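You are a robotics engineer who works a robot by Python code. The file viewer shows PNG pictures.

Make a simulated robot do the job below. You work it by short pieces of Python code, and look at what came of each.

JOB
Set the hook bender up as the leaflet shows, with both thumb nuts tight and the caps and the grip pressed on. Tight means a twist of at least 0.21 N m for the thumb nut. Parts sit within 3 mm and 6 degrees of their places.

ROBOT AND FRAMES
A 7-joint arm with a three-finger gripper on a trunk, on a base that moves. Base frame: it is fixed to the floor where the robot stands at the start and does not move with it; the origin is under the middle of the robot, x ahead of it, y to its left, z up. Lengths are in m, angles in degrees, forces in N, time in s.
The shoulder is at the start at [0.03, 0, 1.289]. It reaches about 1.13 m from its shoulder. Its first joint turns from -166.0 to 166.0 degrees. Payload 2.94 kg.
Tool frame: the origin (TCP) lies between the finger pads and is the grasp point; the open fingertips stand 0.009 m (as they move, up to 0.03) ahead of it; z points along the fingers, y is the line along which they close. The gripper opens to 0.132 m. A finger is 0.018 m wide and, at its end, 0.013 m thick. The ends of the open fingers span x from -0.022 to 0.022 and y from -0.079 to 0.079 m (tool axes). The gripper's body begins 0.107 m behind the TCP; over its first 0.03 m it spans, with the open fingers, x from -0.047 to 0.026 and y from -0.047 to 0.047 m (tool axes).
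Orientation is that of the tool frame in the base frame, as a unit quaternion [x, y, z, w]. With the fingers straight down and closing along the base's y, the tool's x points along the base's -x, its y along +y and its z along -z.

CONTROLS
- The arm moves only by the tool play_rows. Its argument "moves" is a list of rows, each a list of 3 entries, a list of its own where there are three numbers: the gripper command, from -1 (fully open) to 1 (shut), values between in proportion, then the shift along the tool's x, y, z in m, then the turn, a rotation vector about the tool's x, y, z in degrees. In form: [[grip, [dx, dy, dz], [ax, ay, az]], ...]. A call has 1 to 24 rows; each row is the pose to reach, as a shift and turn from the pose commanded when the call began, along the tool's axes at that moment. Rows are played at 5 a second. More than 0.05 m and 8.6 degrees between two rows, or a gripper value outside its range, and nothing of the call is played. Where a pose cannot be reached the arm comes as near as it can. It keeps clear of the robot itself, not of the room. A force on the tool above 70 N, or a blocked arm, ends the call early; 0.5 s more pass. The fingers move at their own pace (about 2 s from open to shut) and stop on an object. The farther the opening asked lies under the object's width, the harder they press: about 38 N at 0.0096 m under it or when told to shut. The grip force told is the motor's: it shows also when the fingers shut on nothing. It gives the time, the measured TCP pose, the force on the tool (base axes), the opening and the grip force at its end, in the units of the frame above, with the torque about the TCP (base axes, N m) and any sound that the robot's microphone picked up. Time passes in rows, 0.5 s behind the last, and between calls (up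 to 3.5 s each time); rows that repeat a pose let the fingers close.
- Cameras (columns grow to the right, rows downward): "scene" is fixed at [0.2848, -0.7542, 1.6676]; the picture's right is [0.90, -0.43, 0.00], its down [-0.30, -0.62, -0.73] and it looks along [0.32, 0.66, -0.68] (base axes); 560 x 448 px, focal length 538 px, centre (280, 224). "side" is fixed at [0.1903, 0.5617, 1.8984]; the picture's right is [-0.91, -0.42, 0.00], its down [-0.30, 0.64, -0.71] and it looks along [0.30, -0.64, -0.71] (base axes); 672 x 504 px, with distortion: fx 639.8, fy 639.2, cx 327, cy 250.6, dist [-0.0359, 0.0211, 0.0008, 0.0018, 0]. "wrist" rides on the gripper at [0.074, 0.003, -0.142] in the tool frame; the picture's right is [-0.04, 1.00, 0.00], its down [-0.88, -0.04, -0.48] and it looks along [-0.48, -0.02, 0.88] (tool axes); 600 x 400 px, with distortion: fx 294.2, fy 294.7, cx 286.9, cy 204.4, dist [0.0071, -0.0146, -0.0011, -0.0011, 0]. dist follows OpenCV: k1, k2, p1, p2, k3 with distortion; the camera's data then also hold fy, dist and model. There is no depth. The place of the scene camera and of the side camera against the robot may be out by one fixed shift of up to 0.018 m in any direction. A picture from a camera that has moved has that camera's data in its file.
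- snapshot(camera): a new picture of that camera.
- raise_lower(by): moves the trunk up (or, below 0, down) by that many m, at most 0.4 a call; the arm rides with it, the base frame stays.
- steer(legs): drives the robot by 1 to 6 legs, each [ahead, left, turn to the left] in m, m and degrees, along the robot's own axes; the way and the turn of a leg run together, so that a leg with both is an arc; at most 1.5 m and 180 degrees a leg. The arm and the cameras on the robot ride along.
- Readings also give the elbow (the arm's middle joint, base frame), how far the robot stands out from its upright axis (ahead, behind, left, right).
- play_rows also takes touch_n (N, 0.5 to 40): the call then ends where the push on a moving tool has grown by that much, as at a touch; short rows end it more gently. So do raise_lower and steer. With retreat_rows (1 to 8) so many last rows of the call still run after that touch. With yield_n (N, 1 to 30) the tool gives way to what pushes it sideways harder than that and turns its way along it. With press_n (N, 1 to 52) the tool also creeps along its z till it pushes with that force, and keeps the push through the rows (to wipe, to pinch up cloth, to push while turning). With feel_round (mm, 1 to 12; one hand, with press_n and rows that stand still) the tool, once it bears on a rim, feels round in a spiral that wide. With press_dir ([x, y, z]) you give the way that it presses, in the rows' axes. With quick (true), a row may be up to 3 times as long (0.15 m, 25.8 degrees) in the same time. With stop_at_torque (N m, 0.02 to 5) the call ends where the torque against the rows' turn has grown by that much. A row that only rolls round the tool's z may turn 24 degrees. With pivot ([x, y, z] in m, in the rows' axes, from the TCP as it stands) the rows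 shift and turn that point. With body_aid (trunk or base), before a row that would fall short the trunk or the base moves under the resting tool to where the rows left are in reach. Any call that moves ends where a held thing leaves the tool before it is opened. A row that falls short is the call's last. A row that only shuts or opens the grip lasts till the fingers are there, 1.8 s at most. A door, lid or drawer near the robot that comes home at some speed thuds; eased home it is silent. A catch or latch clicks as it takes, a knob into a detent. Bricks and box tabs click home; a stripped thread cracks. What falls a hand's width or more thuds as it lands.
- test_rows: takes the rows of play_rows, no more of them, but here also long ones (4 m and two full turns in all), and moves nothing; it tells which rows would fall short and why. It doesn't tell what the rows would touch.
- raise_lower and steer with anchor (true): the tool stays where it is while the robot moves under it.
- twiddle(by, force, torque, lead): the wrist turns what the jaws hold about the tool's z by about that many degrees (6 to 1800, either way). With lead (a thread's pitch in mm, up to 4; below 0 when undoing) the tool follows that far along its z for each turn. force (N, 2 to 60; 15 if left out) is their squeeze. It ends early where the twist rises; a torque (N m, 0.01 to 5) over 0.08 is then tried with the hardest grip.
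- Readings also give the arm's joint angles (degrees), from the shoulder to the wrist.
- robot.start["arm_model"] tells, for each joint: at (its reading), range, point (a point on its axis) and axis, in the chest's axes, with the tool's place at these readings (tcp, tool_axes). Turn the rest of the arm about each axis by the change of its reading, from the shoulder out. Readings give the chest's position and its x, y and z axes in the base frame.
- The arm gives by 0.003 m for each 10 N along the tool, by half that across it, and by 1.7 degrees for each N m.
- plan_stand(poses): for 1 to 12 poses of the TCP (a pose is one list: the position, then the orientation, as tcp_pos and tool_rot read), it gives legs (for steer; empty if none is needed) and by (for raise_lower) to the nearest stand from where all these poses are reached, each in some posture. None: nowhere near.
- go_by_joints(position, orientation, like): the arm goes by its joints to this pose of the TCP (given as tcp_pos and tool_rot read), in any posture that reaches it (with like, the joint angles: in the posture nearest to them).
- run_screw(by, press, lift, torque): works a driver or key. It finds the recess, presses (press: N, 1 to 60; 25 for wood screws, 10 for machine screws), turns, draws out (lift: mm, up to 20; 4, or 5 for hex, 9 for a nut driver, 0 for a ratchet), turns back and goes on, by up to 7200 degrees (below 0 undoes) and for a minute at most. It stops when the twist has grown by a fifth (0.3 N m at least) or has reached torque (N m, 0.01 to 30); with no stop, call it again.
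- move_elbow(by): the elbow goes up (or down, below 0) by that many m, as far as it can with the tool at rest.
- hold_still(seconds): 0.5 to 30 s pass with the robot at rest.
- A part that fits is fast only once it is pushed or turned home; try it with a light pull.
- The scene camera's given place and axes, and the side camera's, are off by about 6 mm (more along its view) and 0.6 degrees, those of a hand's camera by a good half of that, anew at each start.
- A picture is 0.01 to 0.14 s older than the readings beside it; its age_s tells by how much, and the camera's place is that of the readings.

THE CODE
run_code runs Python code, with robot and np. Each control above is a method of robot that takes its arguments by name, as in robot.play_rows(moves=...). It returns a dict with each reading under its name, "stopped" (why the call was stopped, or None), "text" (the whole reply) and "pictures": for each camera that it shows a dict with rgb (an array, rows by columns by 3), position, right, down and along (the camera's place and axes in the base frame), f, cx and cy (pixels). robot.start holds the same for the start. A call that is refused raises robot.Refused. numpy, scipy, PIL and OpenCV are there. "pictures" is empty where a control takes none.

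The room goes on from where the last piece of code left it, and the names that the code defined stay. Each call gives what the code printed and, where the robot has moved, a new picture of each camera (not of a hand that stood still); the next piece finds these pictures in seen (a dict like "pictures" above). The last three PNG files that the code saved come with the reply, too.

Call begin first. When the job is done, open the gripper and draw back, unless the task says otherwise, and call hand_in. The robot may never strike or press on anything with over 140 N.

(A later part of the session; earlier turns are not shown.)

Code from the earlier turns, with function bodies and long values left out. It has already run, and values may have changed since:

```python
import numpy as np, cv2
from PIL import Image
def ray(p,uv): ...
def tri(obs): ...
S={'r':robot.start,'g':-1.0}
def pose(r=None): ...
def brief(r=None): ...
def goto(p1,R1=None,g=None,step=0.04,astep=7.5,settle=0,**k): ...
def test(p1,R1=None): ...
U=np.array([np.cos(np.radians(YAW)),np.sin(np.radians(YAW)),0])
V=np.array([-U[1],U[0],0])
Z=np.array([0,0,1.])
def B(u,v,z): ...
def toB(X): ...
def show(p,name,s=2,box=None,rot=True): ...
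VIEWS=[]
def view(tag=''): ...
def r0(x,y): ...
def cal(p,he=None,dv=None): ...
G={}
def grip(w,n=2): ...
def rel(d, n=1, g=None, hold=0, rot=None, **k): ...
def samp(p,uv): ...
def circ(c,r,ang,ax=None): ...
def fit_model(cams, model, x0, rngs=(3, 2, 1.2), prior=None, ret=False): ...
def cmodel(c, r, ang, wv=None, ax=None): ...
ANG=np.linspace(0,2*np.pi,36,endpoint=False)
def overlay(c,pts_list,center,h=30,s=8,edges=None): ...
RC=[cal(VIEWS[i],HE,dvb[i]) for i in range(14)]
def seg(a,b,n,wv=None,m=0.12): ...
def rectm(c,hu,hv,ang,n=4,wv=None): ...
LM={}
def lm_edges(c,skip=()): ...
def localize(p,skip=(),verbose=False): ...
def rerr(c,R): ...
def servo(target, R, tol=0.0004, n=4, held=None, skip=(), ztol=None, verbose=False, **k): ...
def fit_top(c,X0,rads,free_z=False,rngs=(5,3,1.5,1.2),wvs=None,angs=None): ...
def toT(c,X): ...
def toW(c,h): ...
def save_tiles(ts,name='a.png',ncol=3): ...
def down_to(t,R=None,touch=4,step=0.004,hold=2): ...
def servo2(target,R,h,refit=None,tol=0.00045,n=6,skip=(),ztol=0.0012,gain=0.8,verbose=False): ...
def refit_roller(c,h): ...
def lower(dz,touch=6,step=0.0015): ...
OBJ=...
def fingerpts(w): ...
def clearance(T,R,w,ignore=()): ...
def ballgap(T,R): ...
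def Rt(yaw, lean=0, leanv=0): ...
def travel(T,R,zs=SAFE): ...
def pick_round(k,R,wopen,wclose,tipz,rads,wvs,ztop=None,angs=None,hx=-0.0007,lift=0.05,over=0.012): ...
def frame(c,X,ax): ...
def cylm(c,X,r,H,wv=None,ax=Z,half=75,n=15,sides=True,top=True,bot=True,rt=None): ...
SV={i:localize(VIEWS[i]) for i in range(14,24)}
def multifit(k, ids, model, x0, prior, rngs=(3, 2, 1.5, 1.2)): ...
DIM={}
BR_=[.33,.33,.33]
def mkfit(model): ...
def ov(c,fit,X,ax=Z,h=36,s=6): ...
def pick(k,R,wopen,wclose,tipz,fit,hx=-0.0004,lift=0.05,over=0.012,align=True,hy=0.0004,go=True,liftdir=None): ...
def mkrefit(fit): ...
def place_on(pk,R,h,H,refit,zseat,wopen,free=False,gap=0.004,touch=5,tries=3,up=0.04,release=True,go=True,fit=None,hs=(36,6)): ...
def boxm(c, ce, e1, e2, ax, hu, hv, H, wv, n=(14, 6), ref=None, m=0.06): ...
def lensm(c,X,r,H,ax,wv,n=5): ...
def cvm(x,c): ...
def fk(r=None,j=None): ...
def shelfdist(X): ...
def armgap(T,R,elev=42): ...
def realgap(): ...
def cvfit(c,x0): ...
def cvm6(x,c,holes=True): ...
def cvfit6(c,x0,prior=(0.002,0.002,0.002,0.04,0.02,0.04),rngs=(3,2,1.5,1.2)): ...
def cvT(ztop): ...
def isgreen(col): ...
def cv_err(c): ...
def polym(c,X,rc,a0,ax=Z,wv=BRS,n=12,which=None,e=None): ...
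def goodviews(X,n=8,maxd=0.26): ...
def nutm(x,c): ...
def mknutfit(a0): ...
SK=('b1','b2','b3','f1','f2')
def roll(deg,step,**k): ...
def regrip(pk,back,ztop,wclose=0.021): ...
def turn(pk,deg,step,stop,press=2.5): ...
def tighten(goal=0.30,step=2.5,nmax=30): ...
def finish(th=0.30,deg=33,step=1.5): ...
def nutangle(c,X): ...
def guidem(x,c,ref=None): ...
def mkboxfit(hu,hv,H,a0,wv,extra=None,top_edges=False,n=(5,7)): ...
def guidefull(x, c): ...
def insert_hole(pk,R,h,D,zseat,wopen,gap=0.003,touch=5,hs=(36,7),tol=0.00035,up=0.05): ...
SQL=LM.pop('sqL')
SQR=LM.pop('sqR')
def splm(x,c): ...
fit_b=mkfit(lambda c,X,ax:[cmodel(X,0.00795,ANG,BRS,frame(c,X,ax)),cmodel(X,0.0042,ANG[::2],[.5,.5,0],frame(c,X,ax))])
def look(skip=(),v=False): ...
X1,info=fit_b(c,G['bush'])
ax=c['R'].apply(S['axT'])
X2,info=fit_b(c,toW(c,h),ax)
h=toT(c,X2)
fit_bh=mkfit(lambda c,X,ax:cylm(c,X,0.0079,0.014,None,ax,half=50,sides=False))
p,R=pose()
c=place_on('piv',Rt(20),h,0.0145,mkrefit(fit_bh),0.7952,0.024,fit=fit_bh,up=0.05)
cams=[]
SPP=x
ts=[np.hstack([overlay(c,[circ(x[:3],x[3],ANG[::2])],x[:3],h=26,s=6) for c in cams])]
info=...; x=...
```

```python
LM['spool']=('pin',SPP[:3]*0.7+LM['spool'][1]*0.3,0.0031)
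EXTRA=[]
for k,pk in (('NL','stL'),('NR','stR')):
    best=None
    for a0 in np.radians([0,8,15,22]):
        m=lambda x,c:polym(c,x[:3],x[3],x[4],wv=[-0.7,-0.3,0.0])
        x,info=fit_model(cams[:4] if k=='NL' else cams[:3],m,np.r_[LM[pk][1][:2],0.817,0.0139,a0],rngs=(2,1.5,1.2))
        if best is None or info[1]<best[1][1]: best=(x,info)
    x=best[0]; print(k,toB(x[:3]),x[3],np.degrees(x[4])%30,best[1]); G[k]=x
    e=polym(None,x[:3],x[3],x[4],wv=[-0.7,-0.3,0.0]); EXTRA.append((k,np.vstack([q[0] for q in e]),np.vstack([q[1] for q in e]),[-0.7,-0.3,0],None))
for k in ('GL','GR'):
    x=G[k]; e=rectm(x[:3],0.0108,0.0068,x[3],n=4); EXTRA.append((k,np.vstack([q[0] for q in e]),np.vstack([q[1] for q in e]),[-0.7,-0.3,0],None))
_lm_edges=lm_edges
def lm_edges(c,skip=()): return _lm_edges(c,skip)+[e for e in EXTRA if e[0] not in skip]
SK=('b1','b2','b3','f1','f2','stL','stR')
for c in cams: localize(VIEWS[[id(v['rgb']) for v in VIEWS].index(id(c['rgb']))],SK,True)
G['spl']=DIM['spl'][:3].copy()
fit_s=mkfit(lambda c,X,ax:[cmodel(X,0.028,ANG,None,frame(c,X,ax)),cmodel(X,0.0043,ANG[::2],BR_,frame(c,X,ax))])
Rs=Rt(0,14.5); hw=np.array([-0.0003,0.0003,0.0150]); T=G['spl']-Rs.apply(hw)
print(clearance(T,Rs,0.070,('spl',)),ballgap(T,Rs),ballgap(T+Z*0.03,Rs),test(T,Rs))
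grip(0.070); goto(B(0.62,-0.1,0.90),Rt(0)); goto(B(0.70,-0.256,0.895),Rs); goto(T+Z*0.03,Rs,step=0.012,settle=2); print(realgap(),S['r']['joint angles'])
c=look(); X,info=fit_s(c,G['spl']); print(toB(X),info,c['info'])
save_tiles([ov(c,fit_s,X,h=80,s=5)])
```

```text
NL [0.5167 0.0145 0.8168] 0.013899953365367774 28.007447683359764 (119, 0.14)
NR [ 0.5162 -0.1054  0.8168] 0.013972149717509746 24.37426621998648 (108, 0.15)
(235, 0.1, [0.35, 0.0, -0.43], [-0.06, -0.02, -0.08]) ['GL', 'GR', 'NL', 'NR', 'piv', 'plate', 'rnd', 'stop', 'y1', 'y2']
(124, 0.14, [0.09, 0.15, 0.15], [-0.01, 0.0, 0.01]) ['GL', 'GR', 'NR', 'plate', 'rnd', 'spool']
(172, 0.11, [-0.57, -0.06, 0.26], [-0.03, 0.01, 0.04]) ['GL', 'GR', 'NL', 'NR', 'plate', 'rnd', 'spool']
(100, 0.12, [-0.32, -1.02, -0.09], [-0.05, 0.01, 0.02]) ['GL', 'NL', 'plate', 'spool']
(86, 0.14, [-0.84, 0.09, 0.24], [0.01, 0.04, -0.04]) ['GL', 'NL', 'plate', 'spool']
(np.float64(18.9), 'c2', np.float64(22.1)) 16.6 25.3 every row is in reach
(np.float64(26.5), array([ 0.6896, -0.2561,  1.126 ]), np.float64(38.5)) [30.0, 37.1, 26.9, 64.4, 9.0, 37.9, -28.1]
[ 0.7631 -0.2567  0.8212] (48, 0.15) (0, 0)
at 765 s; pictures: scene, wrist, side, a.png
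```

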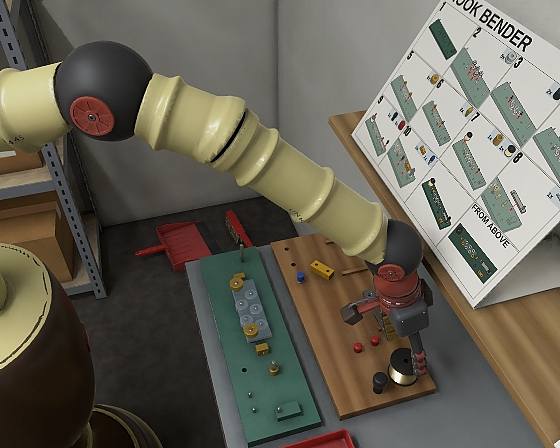

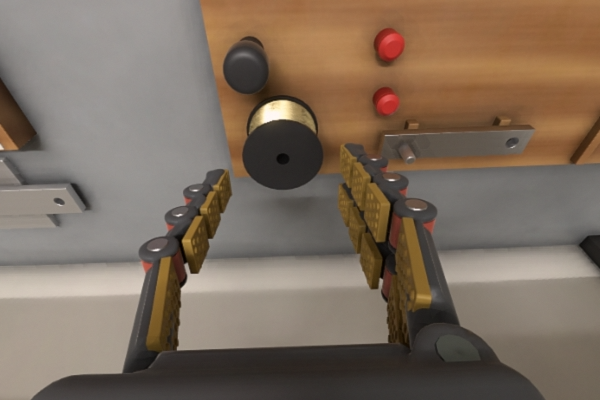

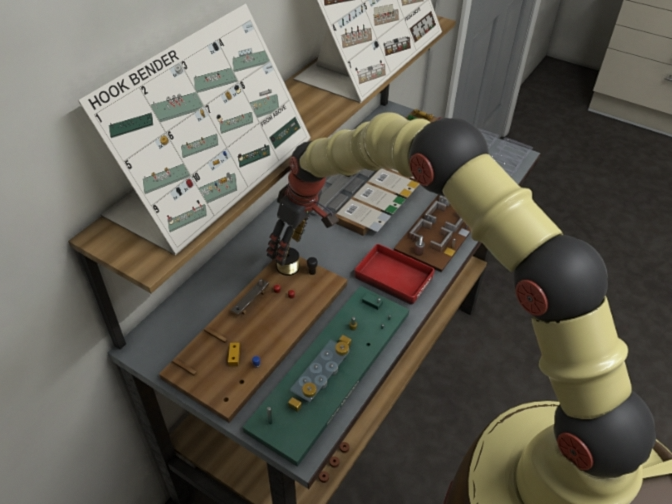

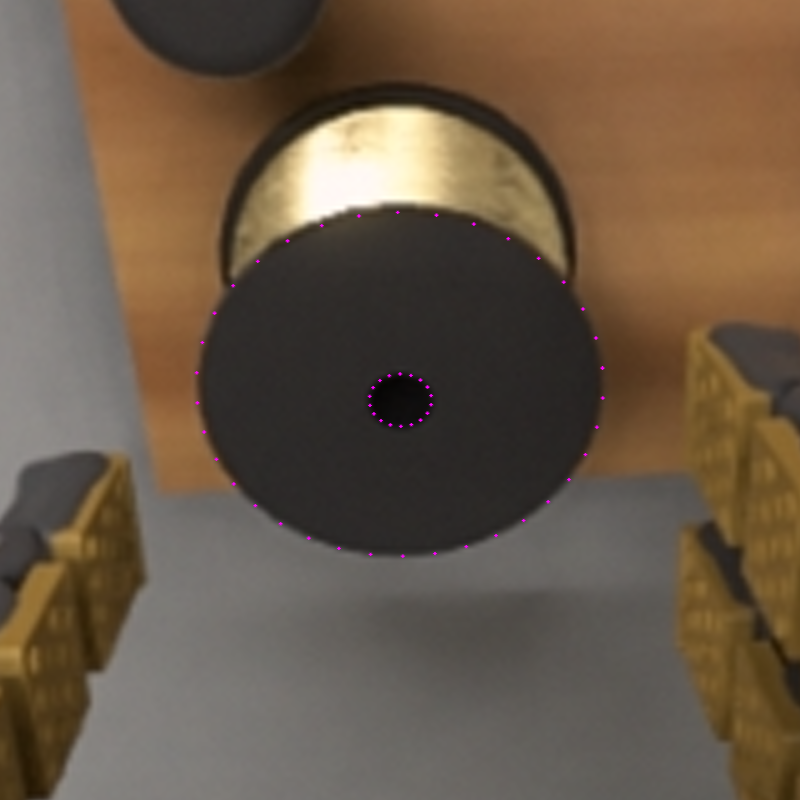

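```python
G['spl']=X
c,_=servo2(X+Z*0.024,Rs,hw,tol=0.0008,n=2,ztol=0.002)
down_to(X-c['R'].apply(hw))
for it in range(3):
    c=look(); X1,info=fit_s(c,X,rngs=(3,1.5,1.2)); e=X1-toW(c,hw); print('down',(toB(e)*1000).round(2),info)
    if (np.linalg.norm(e[:2])<0.0008 and abs(e[2])<0.0012) or it==2: break
    rel(e*0.8,1,hold=2,touch_n=4)
def splfull(c,X,ax,H,r=0.028):
    e=frame(c,X,ax); a=np.radians(np.linspace(-60,60,17))
    return [cmodel(X,r,a,BR_,e),cmodel(X,0.0043,ANG[::2],BR_,e),cmodel(X-ax*H,r,a+np.pi,BR_,e),cmodel(X-ax*0.002,r,a+np.pi,BR_,e)]
x,info=fit_model([c],lambda x,cc:splfull(cc,np.r_[x[:2],X1[2]],Z,x[2],x[3]),np.r_[X1[:2],0.039,0.028],rngs=(2,1.5,1.2)); print(x[2:]*1000,info); SH,SR=x[2],x[3]; X1=np.r_[x[:2],X1[2]]
ts=[overlay(c,[q[0] for q in splfull(c,X1,Z,SH,SR)],X1-Z*0.015,h=80,s=3)]
print(realgap()); grip(0.046,5); brief()
axT=c['R'].inv().apply(Z); h=toT(c,X1)
def splfit(c,h,axT,rngs=(3,2,1.5,1.2)):
    X0=toW(c,h); a0=c['R'].apply(axT)
    def unpack(x): 
        a=a0+x[2]*U+x[3]*V; return X0+x[0]*U+x[1]*V,a/np.linalg.norm(a)
    x,info=fit_model([c],lambda x,cc:splfull(cc,*unpack(x),SH,SR),np.zeros(4),rngs=rngs,prior=[0.003,0.003,0.1,0.1])
    X,a=unpack(x); print('spool top',(toT(c,X)*1000).round(2),'tilt u,v',np.degrees([a@U,a@V]).round(2),info)
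    return toT(c,X),c['R'].inv().apply(a)
c=look(); h,axT=splfit(c,h,axT); ts.append(overlay(c,[q[0] for q in splfull(c,toW(c,h),c['R'].apply(axT),SH,SR)],toW(c,h)-Z*0.015,h=80,s=3))
rel([0,0,0.012],4,hold=4); brief(); print(S['r']['mean force'])
c=look(); h,axT=splfit(c,h,axT); ts.append(overlay(c,[q[0] for q in splfull(c,toW(c,h),c['R'].apply(axT),SH,SR)],toW(c,h)-Z*0.015,h=80,s=3))
save_tiles(ts)
```

```text
servo end 2 [ 0.61  0.47 -0.67] h [-0.3  0.3 15. ] [-0.02 -0.12 -0.14] (0, 0)
down [-0.69 -0.66  0.09] (47, 0.2)
down [-0.7  -0.06  0.05] (47, 0.2)
[39.0376 27.9166] (66, 0.11)
(np.float64(15.6), array([ 0.6914, -0.2554,  1.0946]), np.float64(40.5))
t=772.9 p [ 0.7132 -0.365   0.8356] z [ 0.246 -0.036 -0.969] yaw -8.2 F [0.7, 0.6, -0.8] T [0.03, -0.04, 0.01] w 0.055 33.9 stop None
spool top [-0.37  0.41 14.96] tilt u,v [-0.05  0.02] (68, 0.11)
t=774.6 p [ 0.7141 -0.3653  0.8479] z [ 0.244 -0.036 -0.969] yaw -8.3 F [-0.7, 0.1, -4.6] T [0.02, -0.02, 0.0] w 0.055 34.2 stop None
[0.24, -0.01, -4.2]
spool top [-0.36  0.4  14.96] tilt u,v [ 0.01 -0.05] (67, 0.11)
at 775 s; pictures: scene, wrist, side, a.png
```

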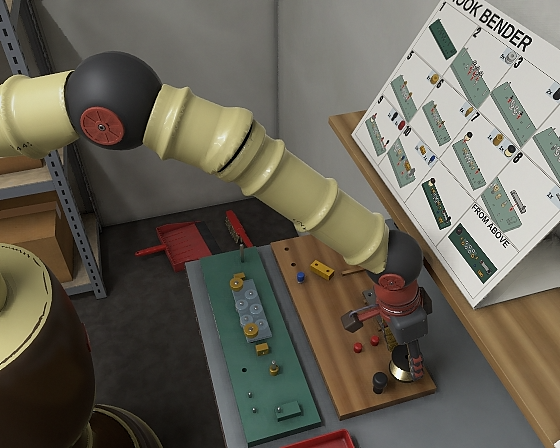

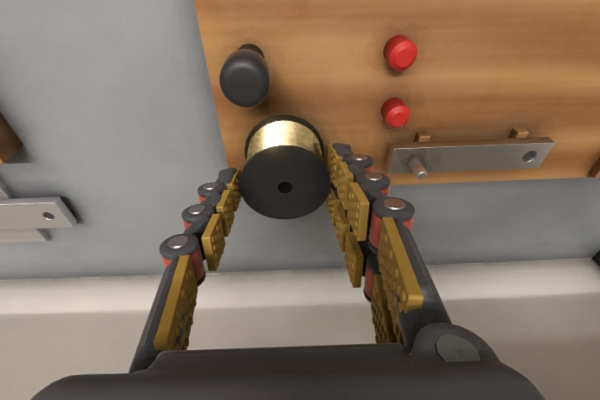

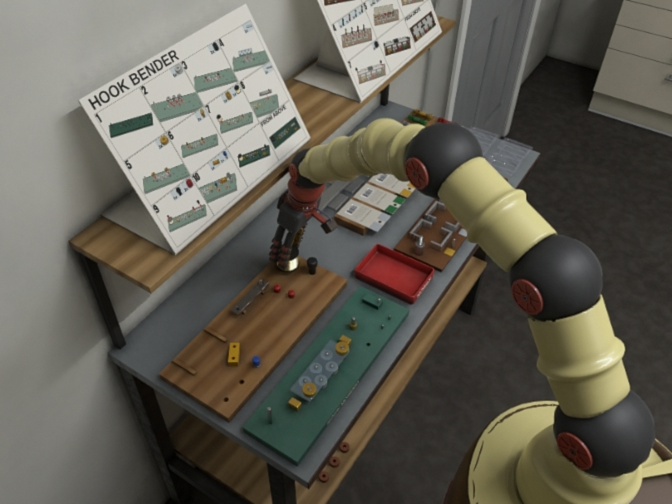

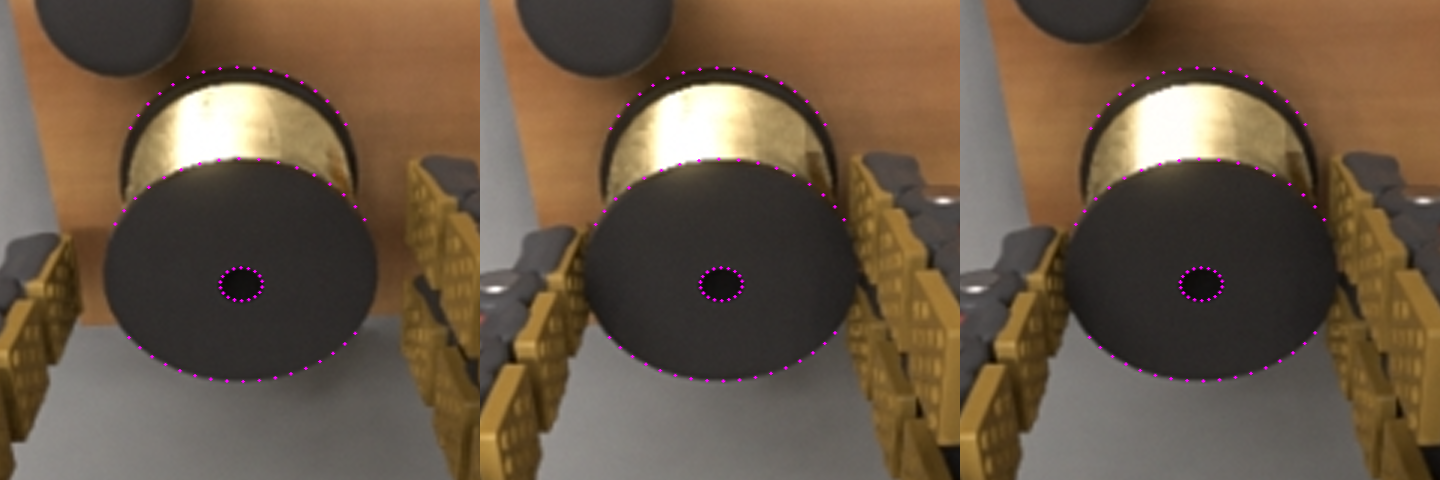

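```python
p,R=pose(); goto(np.r_[p[:2],0.912],Rs,step=0.008)
pin=LM['spool'][1]; t=pin+Z*(0.0405+0.004)
T=t-Rs.apply(h); print(toB(T))
goto(B(0.66,-0.15,0.915),Rs,step=0.018); goto(np.r_[T[:2],0.915],Rs,step=0.018); goto(T+Z*0.004,Rs,step=0.006,settle=2); brief(); print(S['r']['joint angles'])
c=look(('spool',),v=True); h,axT=splfit(c,h,axT)
hb=h-axT*0.0405
c,_=servo2(pin+Z*0.004,Rs,hb,None,skip=('spool',),tol=0.00035,n=8); h,axT=splfit(c,h,axT)
save_tiles([overlay(c,[q[0] for q in splfull(c,toW(c,h),c['R'].apply(axT),SH,SR)]+[circ(np.r_[pin[:2],0.781],0.0035,ANG[::2])],toW(c,h)-Z*0.03,h=100,s=4)])
```

```text
[0.5457 0.1009 0.8915]
t=785.4 p [0.555  0.0179 0.8948] z [ 0.248 -0.04  -0.968] yaw -8.6 F [0.6, 0.4, -4.4] T [0.0, 0.02, -0.02] w 0.055 33.8 stop None
[-3.6, 1.8, 40.7, 103.4, -9.2, 19.8, 20.3]
(75, 0.17, [0.08, 0.21, -0.5], [0.02, -0.03, 0.01]) ['GL', 'NL', 'plate']
spool top [-0.36  0.43 14.96] tilt u,v [-0.31  0.3 ] (72, 0.1)
servo end 4 [-0.2  -0.1  -0.13] h [ 9.63  0.32 54.21] [0.18 0.04 0.05] (75, 0.17)
spool top [-0.37  0.41 14.96] tilt u,v [-0.28  0.32] (70, 0.09)
at 788 s; pictures: scene, wrist, side, a.png
```

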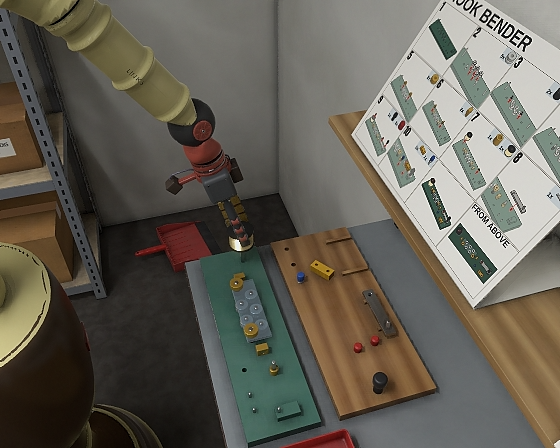

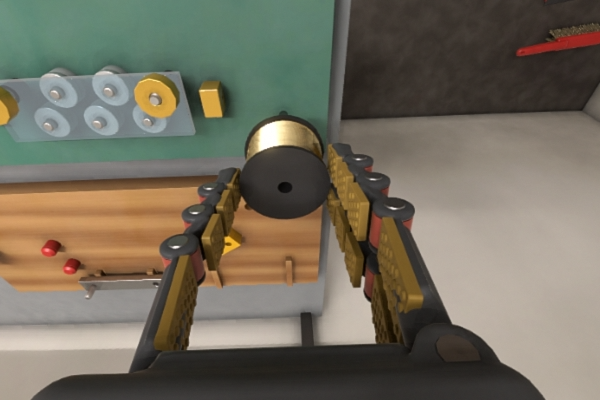

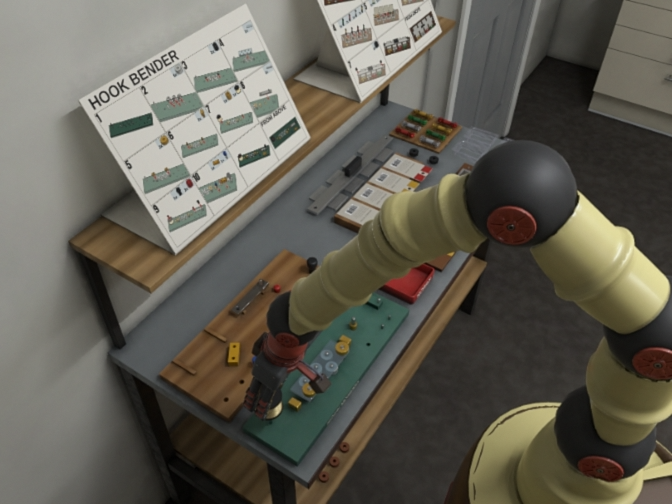

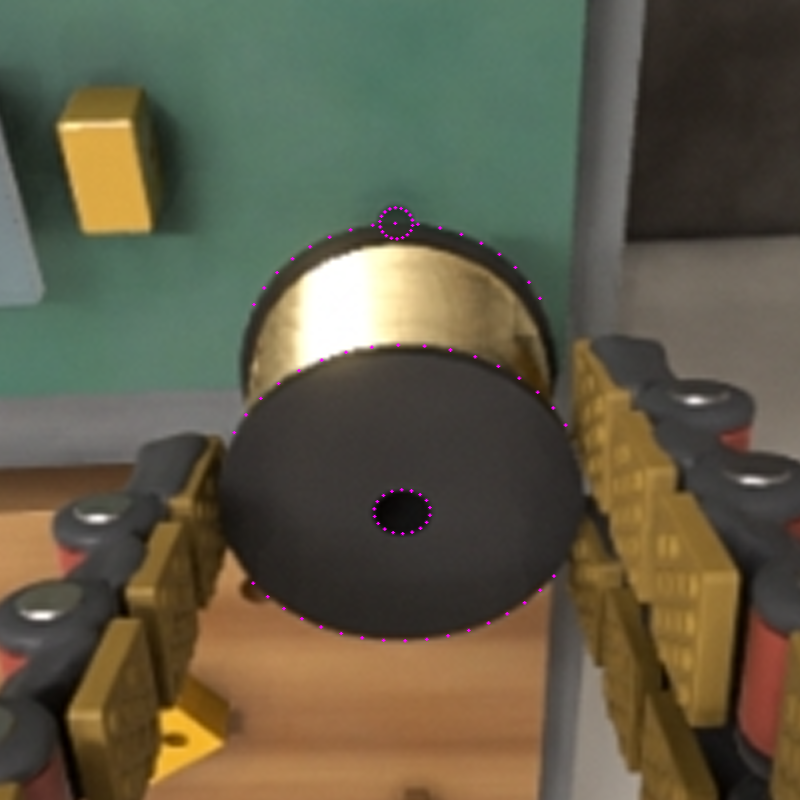

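```python
for k in range(6):
    zb=toW(c,hb)[2]
    dz=0.009 if k==0 else min(0.016,zb-0.781+0.003)
    st=lower(dz,touch=4,step=0.001)
    c=look(('spool',)); h,axT=splfit(c,h,axT); hb=h-axT*0.0405
    a=c['R'].apply(axT); Xb=toW(c,hb); Xm=Xb+a*np.clip((pin[2]-Xb[2])/2,0,0.02); e=Xm-pin
    print(' bottom z %.4f'%Xb[2],(toB(e)[:2]*1000).round(2),S['r']['joint angles'])
    if st or Xb[2]<0.782: break
    rel([*(-e[:2]*0.6),0],1)
save_tiles([overlay(c,[],toW(c,h)-Z*0.02,h=90,s=4)])
```

```text
lower 9.0 free z 0.8832 F [-1.28, -0.51, -3.78] T [0.02, 0.12, -0.02] w 0.055 [] None
spool top [-0.42  0.44 14.97] tilt u,v [0.22 0.34] (72, 0.11)
 bottom z 0.8279 [0.21 0.21] [-3.8, 2.8, 41.4, 102.9, -10.0, 18.8, 21.3]
lower 16.0 free z 0.8674 F [0.16, 0.24, -4.05] T [0.04, 0.03, 0.02] w 0.055 [] None
spool top [-0.42  0.45 14.97] tilt u,v [0.3  0.46] (71, 0.12)
 bottom z 0.8121 [-0.89  0.29] [-3.9, 3.9, 42.6, 102.5, -11.1, 17.0, 22.5]
lower 16.0 free z 0.8496 F [-0.08, 0.41, -4.07] T [0.03, -0.03, 0.0] w 0.055 [] None
spool top [-0.38  0.51 14.97] tilt u,v [0.14 0.44] (58, 0.11)
 bottom z 0.7949 [-0.49 -0.8 ] [-3.7, 5.3, 43.9, 101.7, -12.2, 15.1, 23.5]
lower 16.0 free z 0.8362 F [-2.91, 0.1, -2.67] T [0.09, 0.03, 0.05] w 0.055 [] None
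spool top [-0.3   0.49 14.94] tilt u,v [-0.12  0.43] (56, 0.09)
 bottom z 0.7806 [ 0.15 -0.08] [-3.8, 6.7, 44.9, 100.7, -13.2, 13.9, 24.6]
at 803 s; pictures: scene, wrist, side, a.png
```

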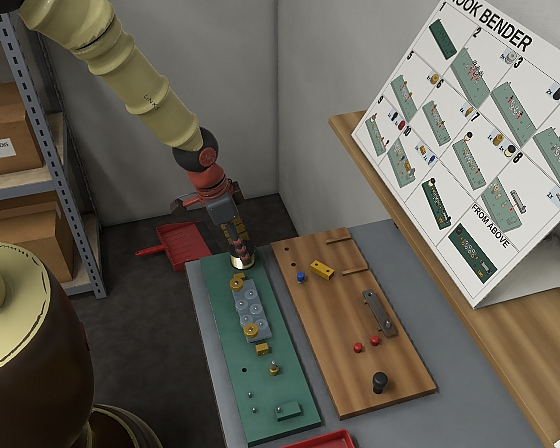

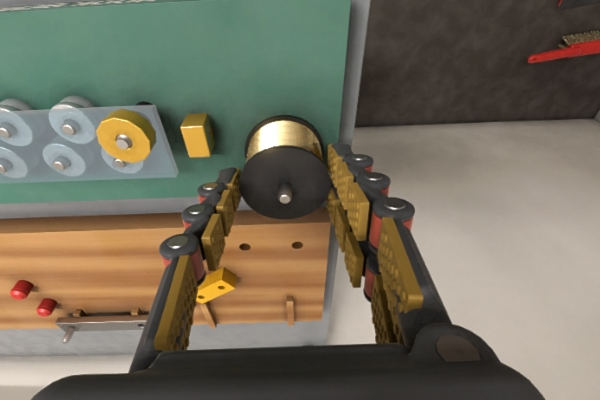

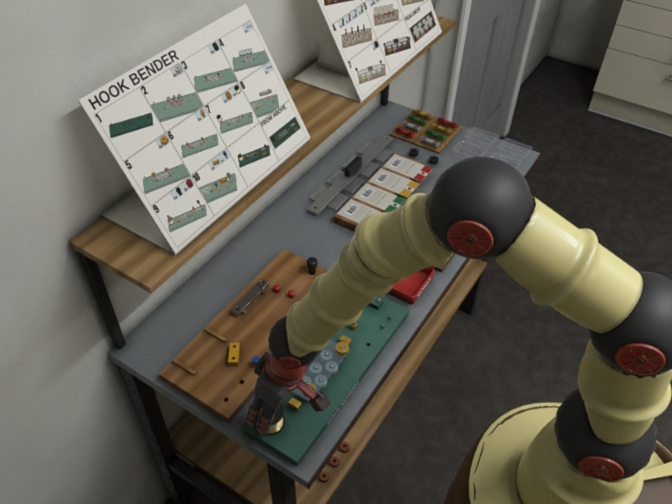

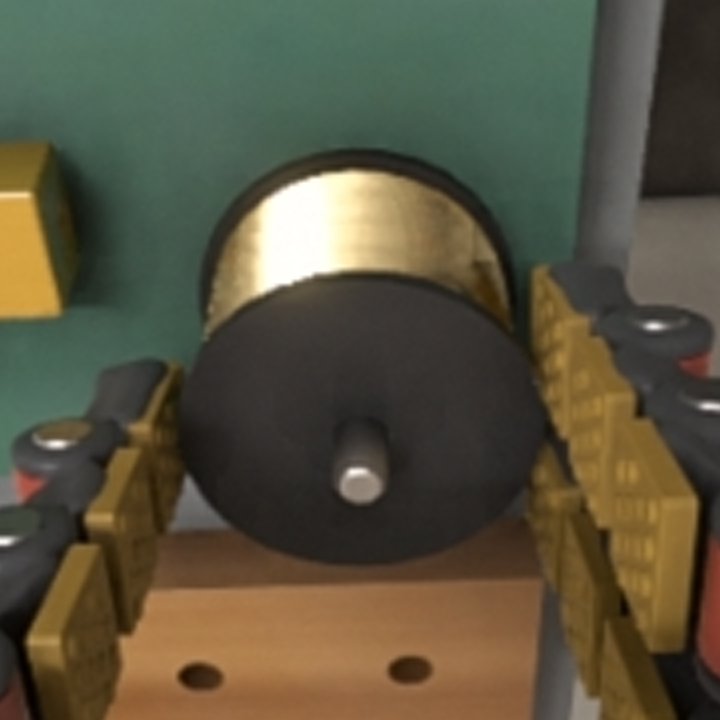

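```python
rel([0,0,-0.0008],1,hold=3); print(S['r']['mean force'])
grip(0.066,3); rel([0,0,0.06],6,hold=1)
OBJ.pop('spl'); OBJ['Spool']=(toB(LM['spool'][1])[:2],0.028,0.822)
lvviews=[15,17,21,22,18]
for i in range(len(VIEWS)):
    if abs(VIEWS[i]['w']-0.07)<0.002 and toB(VIEWS[i]['tcp'])[0]>0.74: lvviews.append(i); SV[i]=cal(VIEWS[i]); break
print(lvviews)
def levm(x,c,ref=None,pin=True):
    # x: hole centre on top (3), turn, half width, length before hole, length after hole, thickness, hole r, pin distance, pin height, pin r
    e1=np.cos(x[3])*U+np.sin(x[3])*V; e2=np.cross(Z,e1); ce=x[:3]+e2*(x[5]-x[6])/2
    out=boxm(c,ce,e1,e2,Z,x[4],(x[5]+x[6])/2,x[7],[1,0,-1],n=(12,5),ref=(B(0.7745,-0.122,0.797),U,V))
    out.append(cmodel(x[:3],x[8],ANG[::2],BR_))
    if pin: out.append(cmodel(x[:3]-e2*x[9]+Z*x[10],x[11],ANG[::3],None))
    return out
x0=np.r_[G['lvh'],0.006,0.010,0.011,0.095,0.008,0.0042,0.084,0.0165,0.003]
LVx,t_=multifit('lever',lvviews,levm,x0,[0.002]*3+[0.02,0.001,0.002,0.002,0.002,0.001,0.002,0.002,0.0005])
save_tiles([overlay(SV[i],[q[0] for q in levm(LVx,SV[i])],B(0.7745,-0.122,0.797),h=95,s=3) for i in lvviews])
# the rest block
m=lambda x,c:rectm(x[:3],x[3],x[4],-0.005,n=6,wv=None)
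bl=tri([(SV[17],r0(456,701)),(RC[0],r0(1268,638))])[0],tri([(SV[17],r0(307,781)),(RC[0],r0(1366,750))])[0]; print([toB(b) for b in bl])
```

```text
[-1.01, -1.42, 0.63]
[15, 17, 21, 22, 18, 295]
lever [ 0.7735 -0.0795  0.7969] [-2.14 11.06 13.03 99.79 -0.13  4.34 83.92 18.63  2.55] (292, 0.16)
[array([ 0.5578, -0.259 ,  0.7947]), array([ 0.517 , -0.2799,  0.7939])]
at 808 s; pictures: scene, wrist, side, a.png
```

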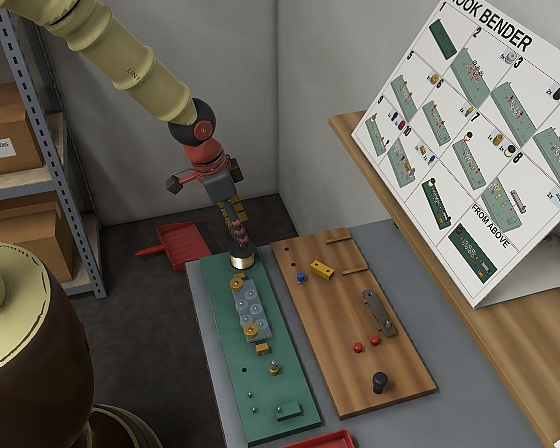

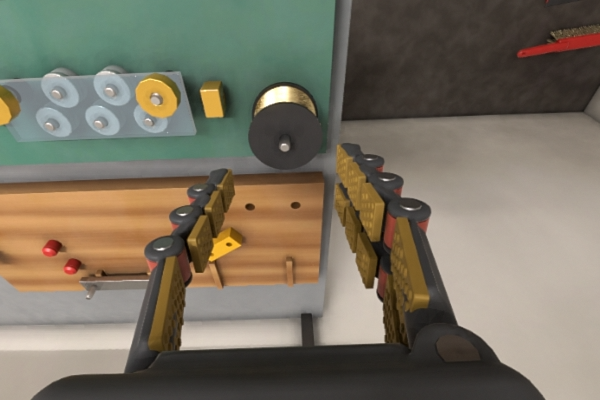

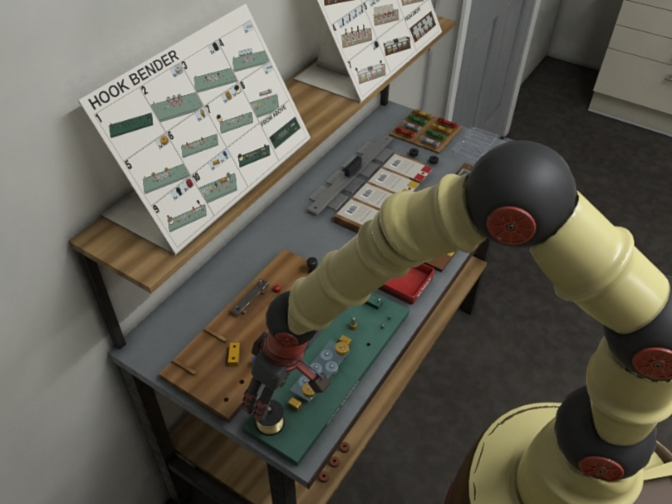

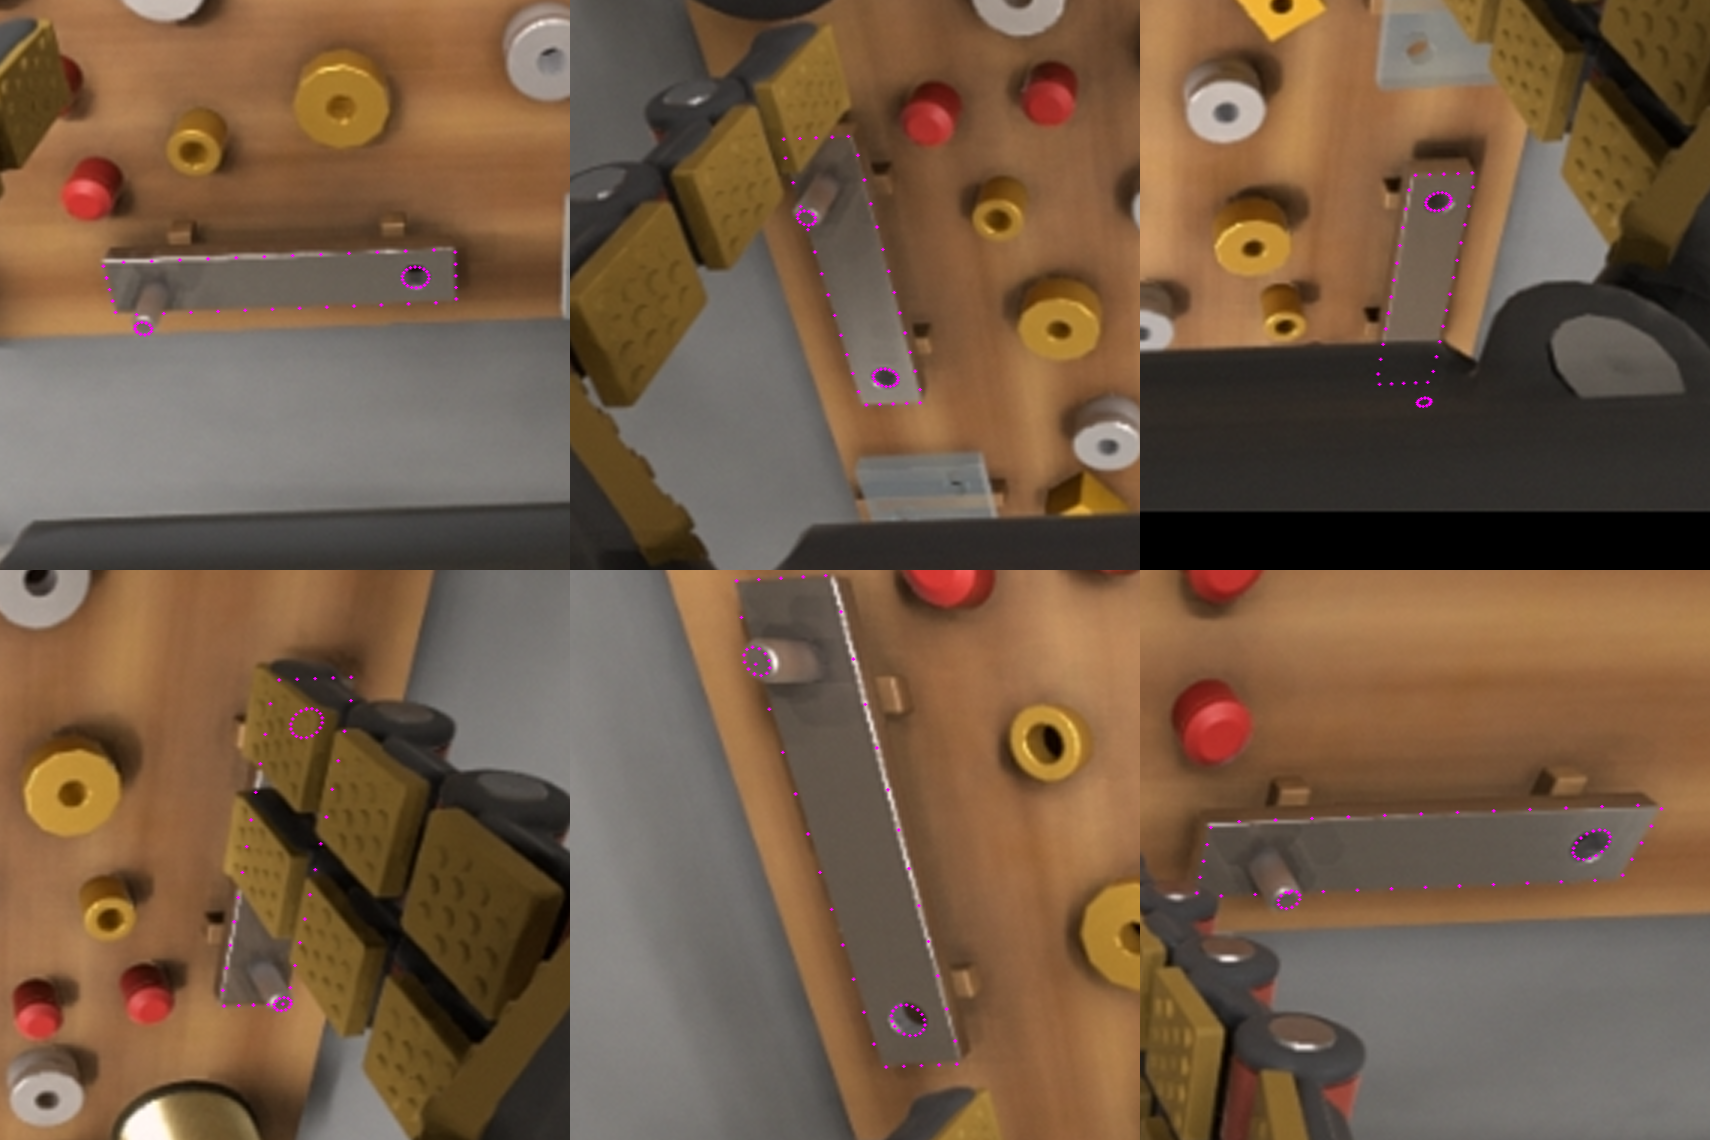

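```python
LA,LB,LW=0.0130,0.0998,0.0110
def levtop(c,X,a,ax=Z,wv=None):
    e1=np.cos(a)*U+np.sin(a)*V; e1=e1-ax*(e1@ax); e1/=np.linalg.norm(e1); e2=np.cross(ax,e1)
    return [seg(X+e1*LW-e2*LB,X+e1*LW+e2*LA,16,wv,0.06),seg(X-e1*LW+e2*LA,X-e1*LW-e2*LB,16,wv,0.06),cmodel(X,0.00434,ANG,BR_,(e1,e2)),cmodel(X-e2*0.0839+ax*0.0186,0.0026,ANG[::3],None,(e1,e2))]
def levfit(c,X0,a0,ax=Z,rngs=(3,2,1.5,1.2)):
    x,info=fit_model([c],lambda x,cc:levtop(cc,np.r_[x[:2],X0[2]],x[2],ax),np.r_[X0[:2],a0],rngs=rngs,prior=[0.003,0.003,0.03])
    return np.r_[x[:2],X0[2]],x[2],info
LH,La=LVx[:3].copy(),LVx[3]
Rl_=Rt(np.degrees(La),16.5)
def lcen(X,a): return X+(np.cos(a)*V-np.sin(a)*U)*(LA-LB)/2
goto(B(0.58,0.0,0.91),Rt(0,10)); grip(0.126,4)
hw=np.array([-0.0012,0.0003,0.016-0.009])   # lever's top centre in the tool frame at the grasp
T=lcen(LH,La)-Rl_.apply(hw); print(toB(T),ballgap(T,Rl_),ballgap(T+Z*0.03,Rl_))
goto(B(0.72,-0.123,0.87),Rl_); goto(T+Z*0.035,Rl_,step=0.012,settle=2); print(realgap()); brief()
c=look(); LH,La,info=levfit(c,LH,La); print(toB(LH),np.degrees(La),info,c['info'])
show(c,'a.png',2.5)
save_tiles([overlay(c,[q[0] for q in levtop(c,LH,La)],lcen(LH,La),h=130,s=4)],'b.png')
```

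```text
[ 0.7703 -0.1232  0.8033] 15.8 13.9
(np.float64(10.6), array([ 0.6964, -0.1234,  1.0949]), np.float64(44.3))
t=814.9 p [ 0.7462 -0.2337  0.8379] z [ 0.279 -0.035 -0.96 ] yaw -8.5 F [0.6, -0.3, 0.3] T [0.04, 0.01, 0.03] w 0.1255 0.1 stop None
[ 0.7745 -0.0798  0.7969] -0.19206007667957792 (59, 0.08) (0, 0)
at 815 s; pictures: scene, wrist, side, a.png, b.png
```

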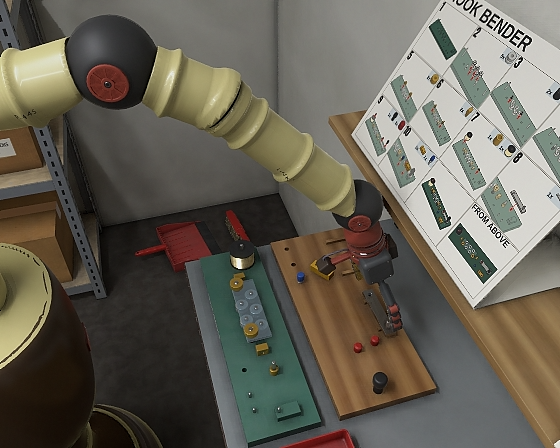

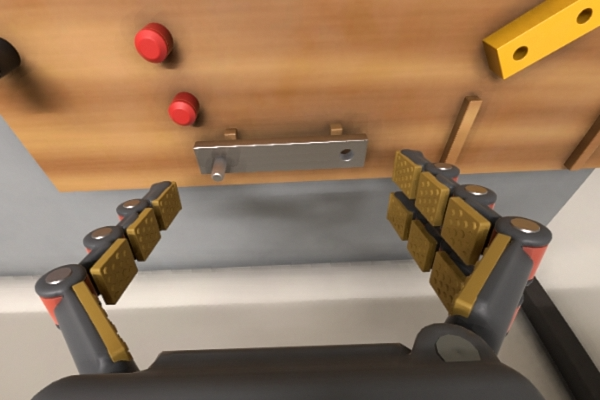

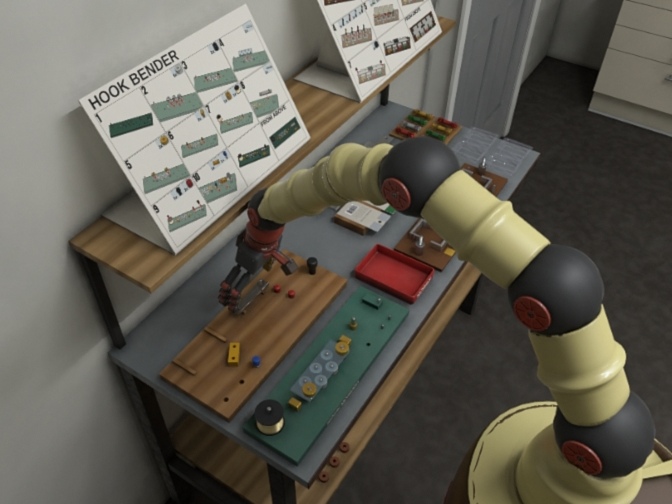

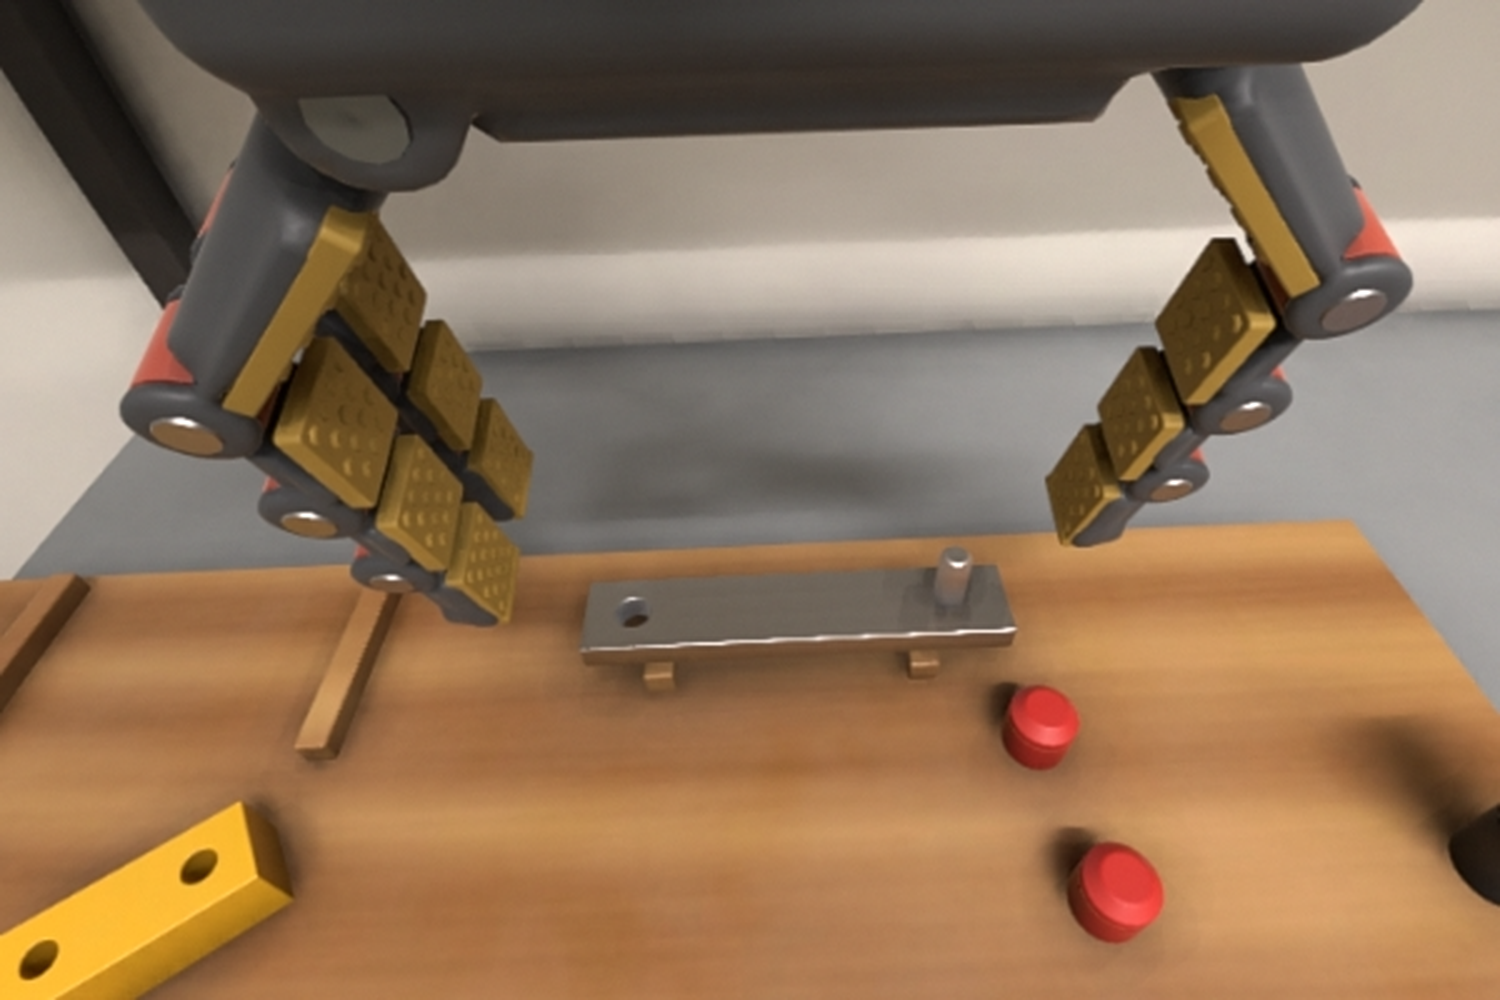

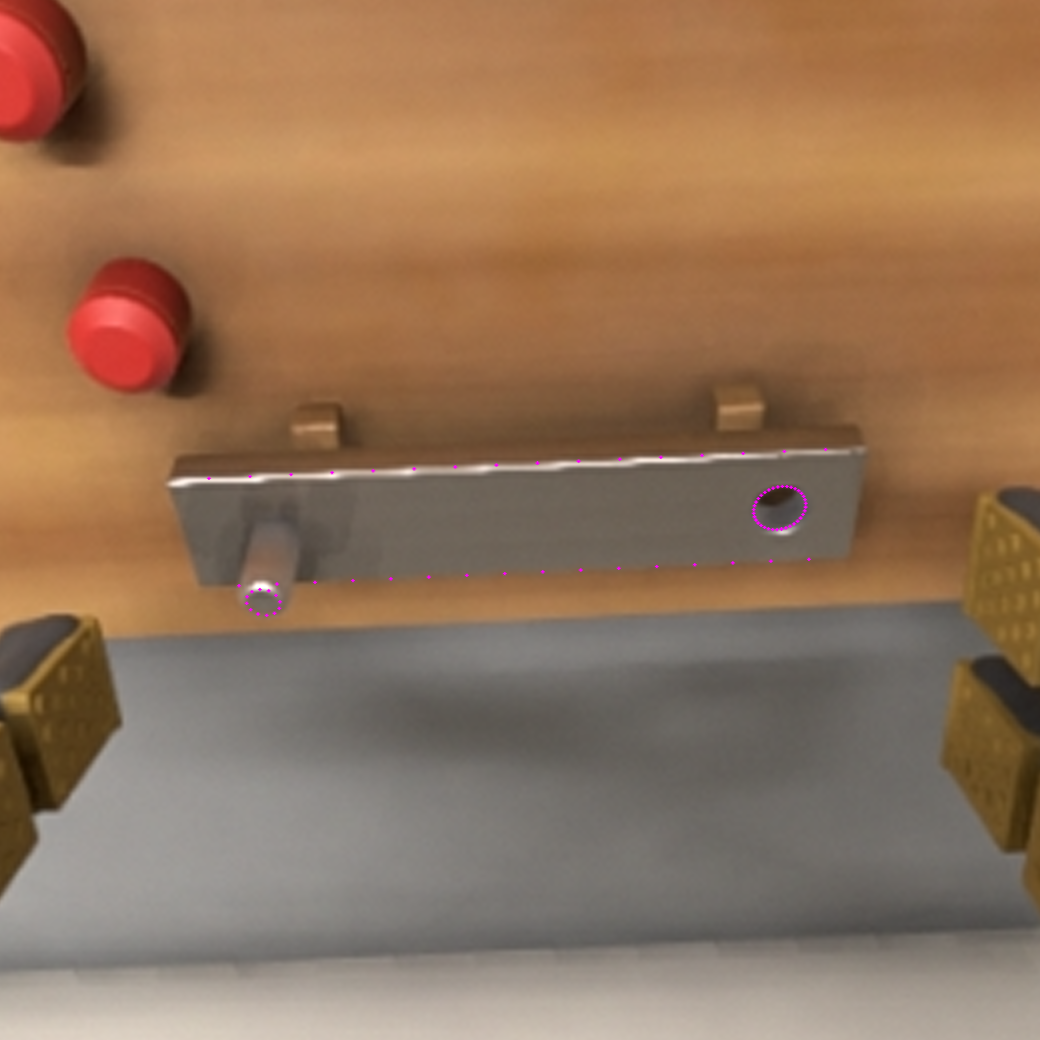

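```python
def padpt(c,uv,y):
    o,v=ray(c,uv); o=toT(c,o); v=c['R'].inv().apply(v); return o+v*(y-o[1])/v[1]
print(padpt(c,r0(510,620),0.0631),padpt(c,r0(1065,545),-0.0625),padpt(c,r0(533,458),0.0631),padpt(c,r0(1046,481),-0.0625))
cc=cal(VIEWS[0]); print(padpt(cc,r0(492,617),0.0664),padpt(cc,r0(1082,537),-0.0657))
cen=lcen(LH,La)
c,_=servo2(cen+Z*0.016,Rl_,hw,tol=0.0008,n=2,ztol=0.002); print(realgap())
c=look(); LH,La,info=levfit(c,LH,La); cen=lcen(LH,La); print(toT(c,cen)*1000,info)
down_to(cen+Z*0.003-c['R'].apply(hw),step=0.002,touch=3)
c=look(); LH,La,info=levfit(c,LH,La); cen=lcen(LH,La); print(toT(c,cen)*1000,np.degrees(La),info,realgap())
save_tiles([overlay(c,[q[0] for q in levtop(c,LH,La)],lcen(LH,La),h=170,s=3)],'b.png')
```

```text
[0.0209 0.0631 0.0089] [ 0.0099 -0.0625  0.0062] [-0.0212  0.0631  0.0095] [-0.0077 -0.0625  0.008 ]
[0.0208 0.0664 0.0069] [ 0.0091 -0.0657  0.0037]
servo end 2 [-0.52  0.78 -1.14] h [-1.2  0.3  7. ] [ 0.27  0.12 -0.02] (0, 0)
(np.float64(12.6), array([ 0.6944, -0.1223,  1.0773]), np.float64(45.7))
[ 4.7606  1.3914 23.1023] (52, 0.11)
[ 0.0226 -0.4372 10.2358] -0.36050963216308474 (58, 0.13) (np.float64(13.2), array([ 0.6947, -0.1221,  1.0638]), np.float64(46.9))
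at 819 s; pictures: scene, wrist, side, b.png
```

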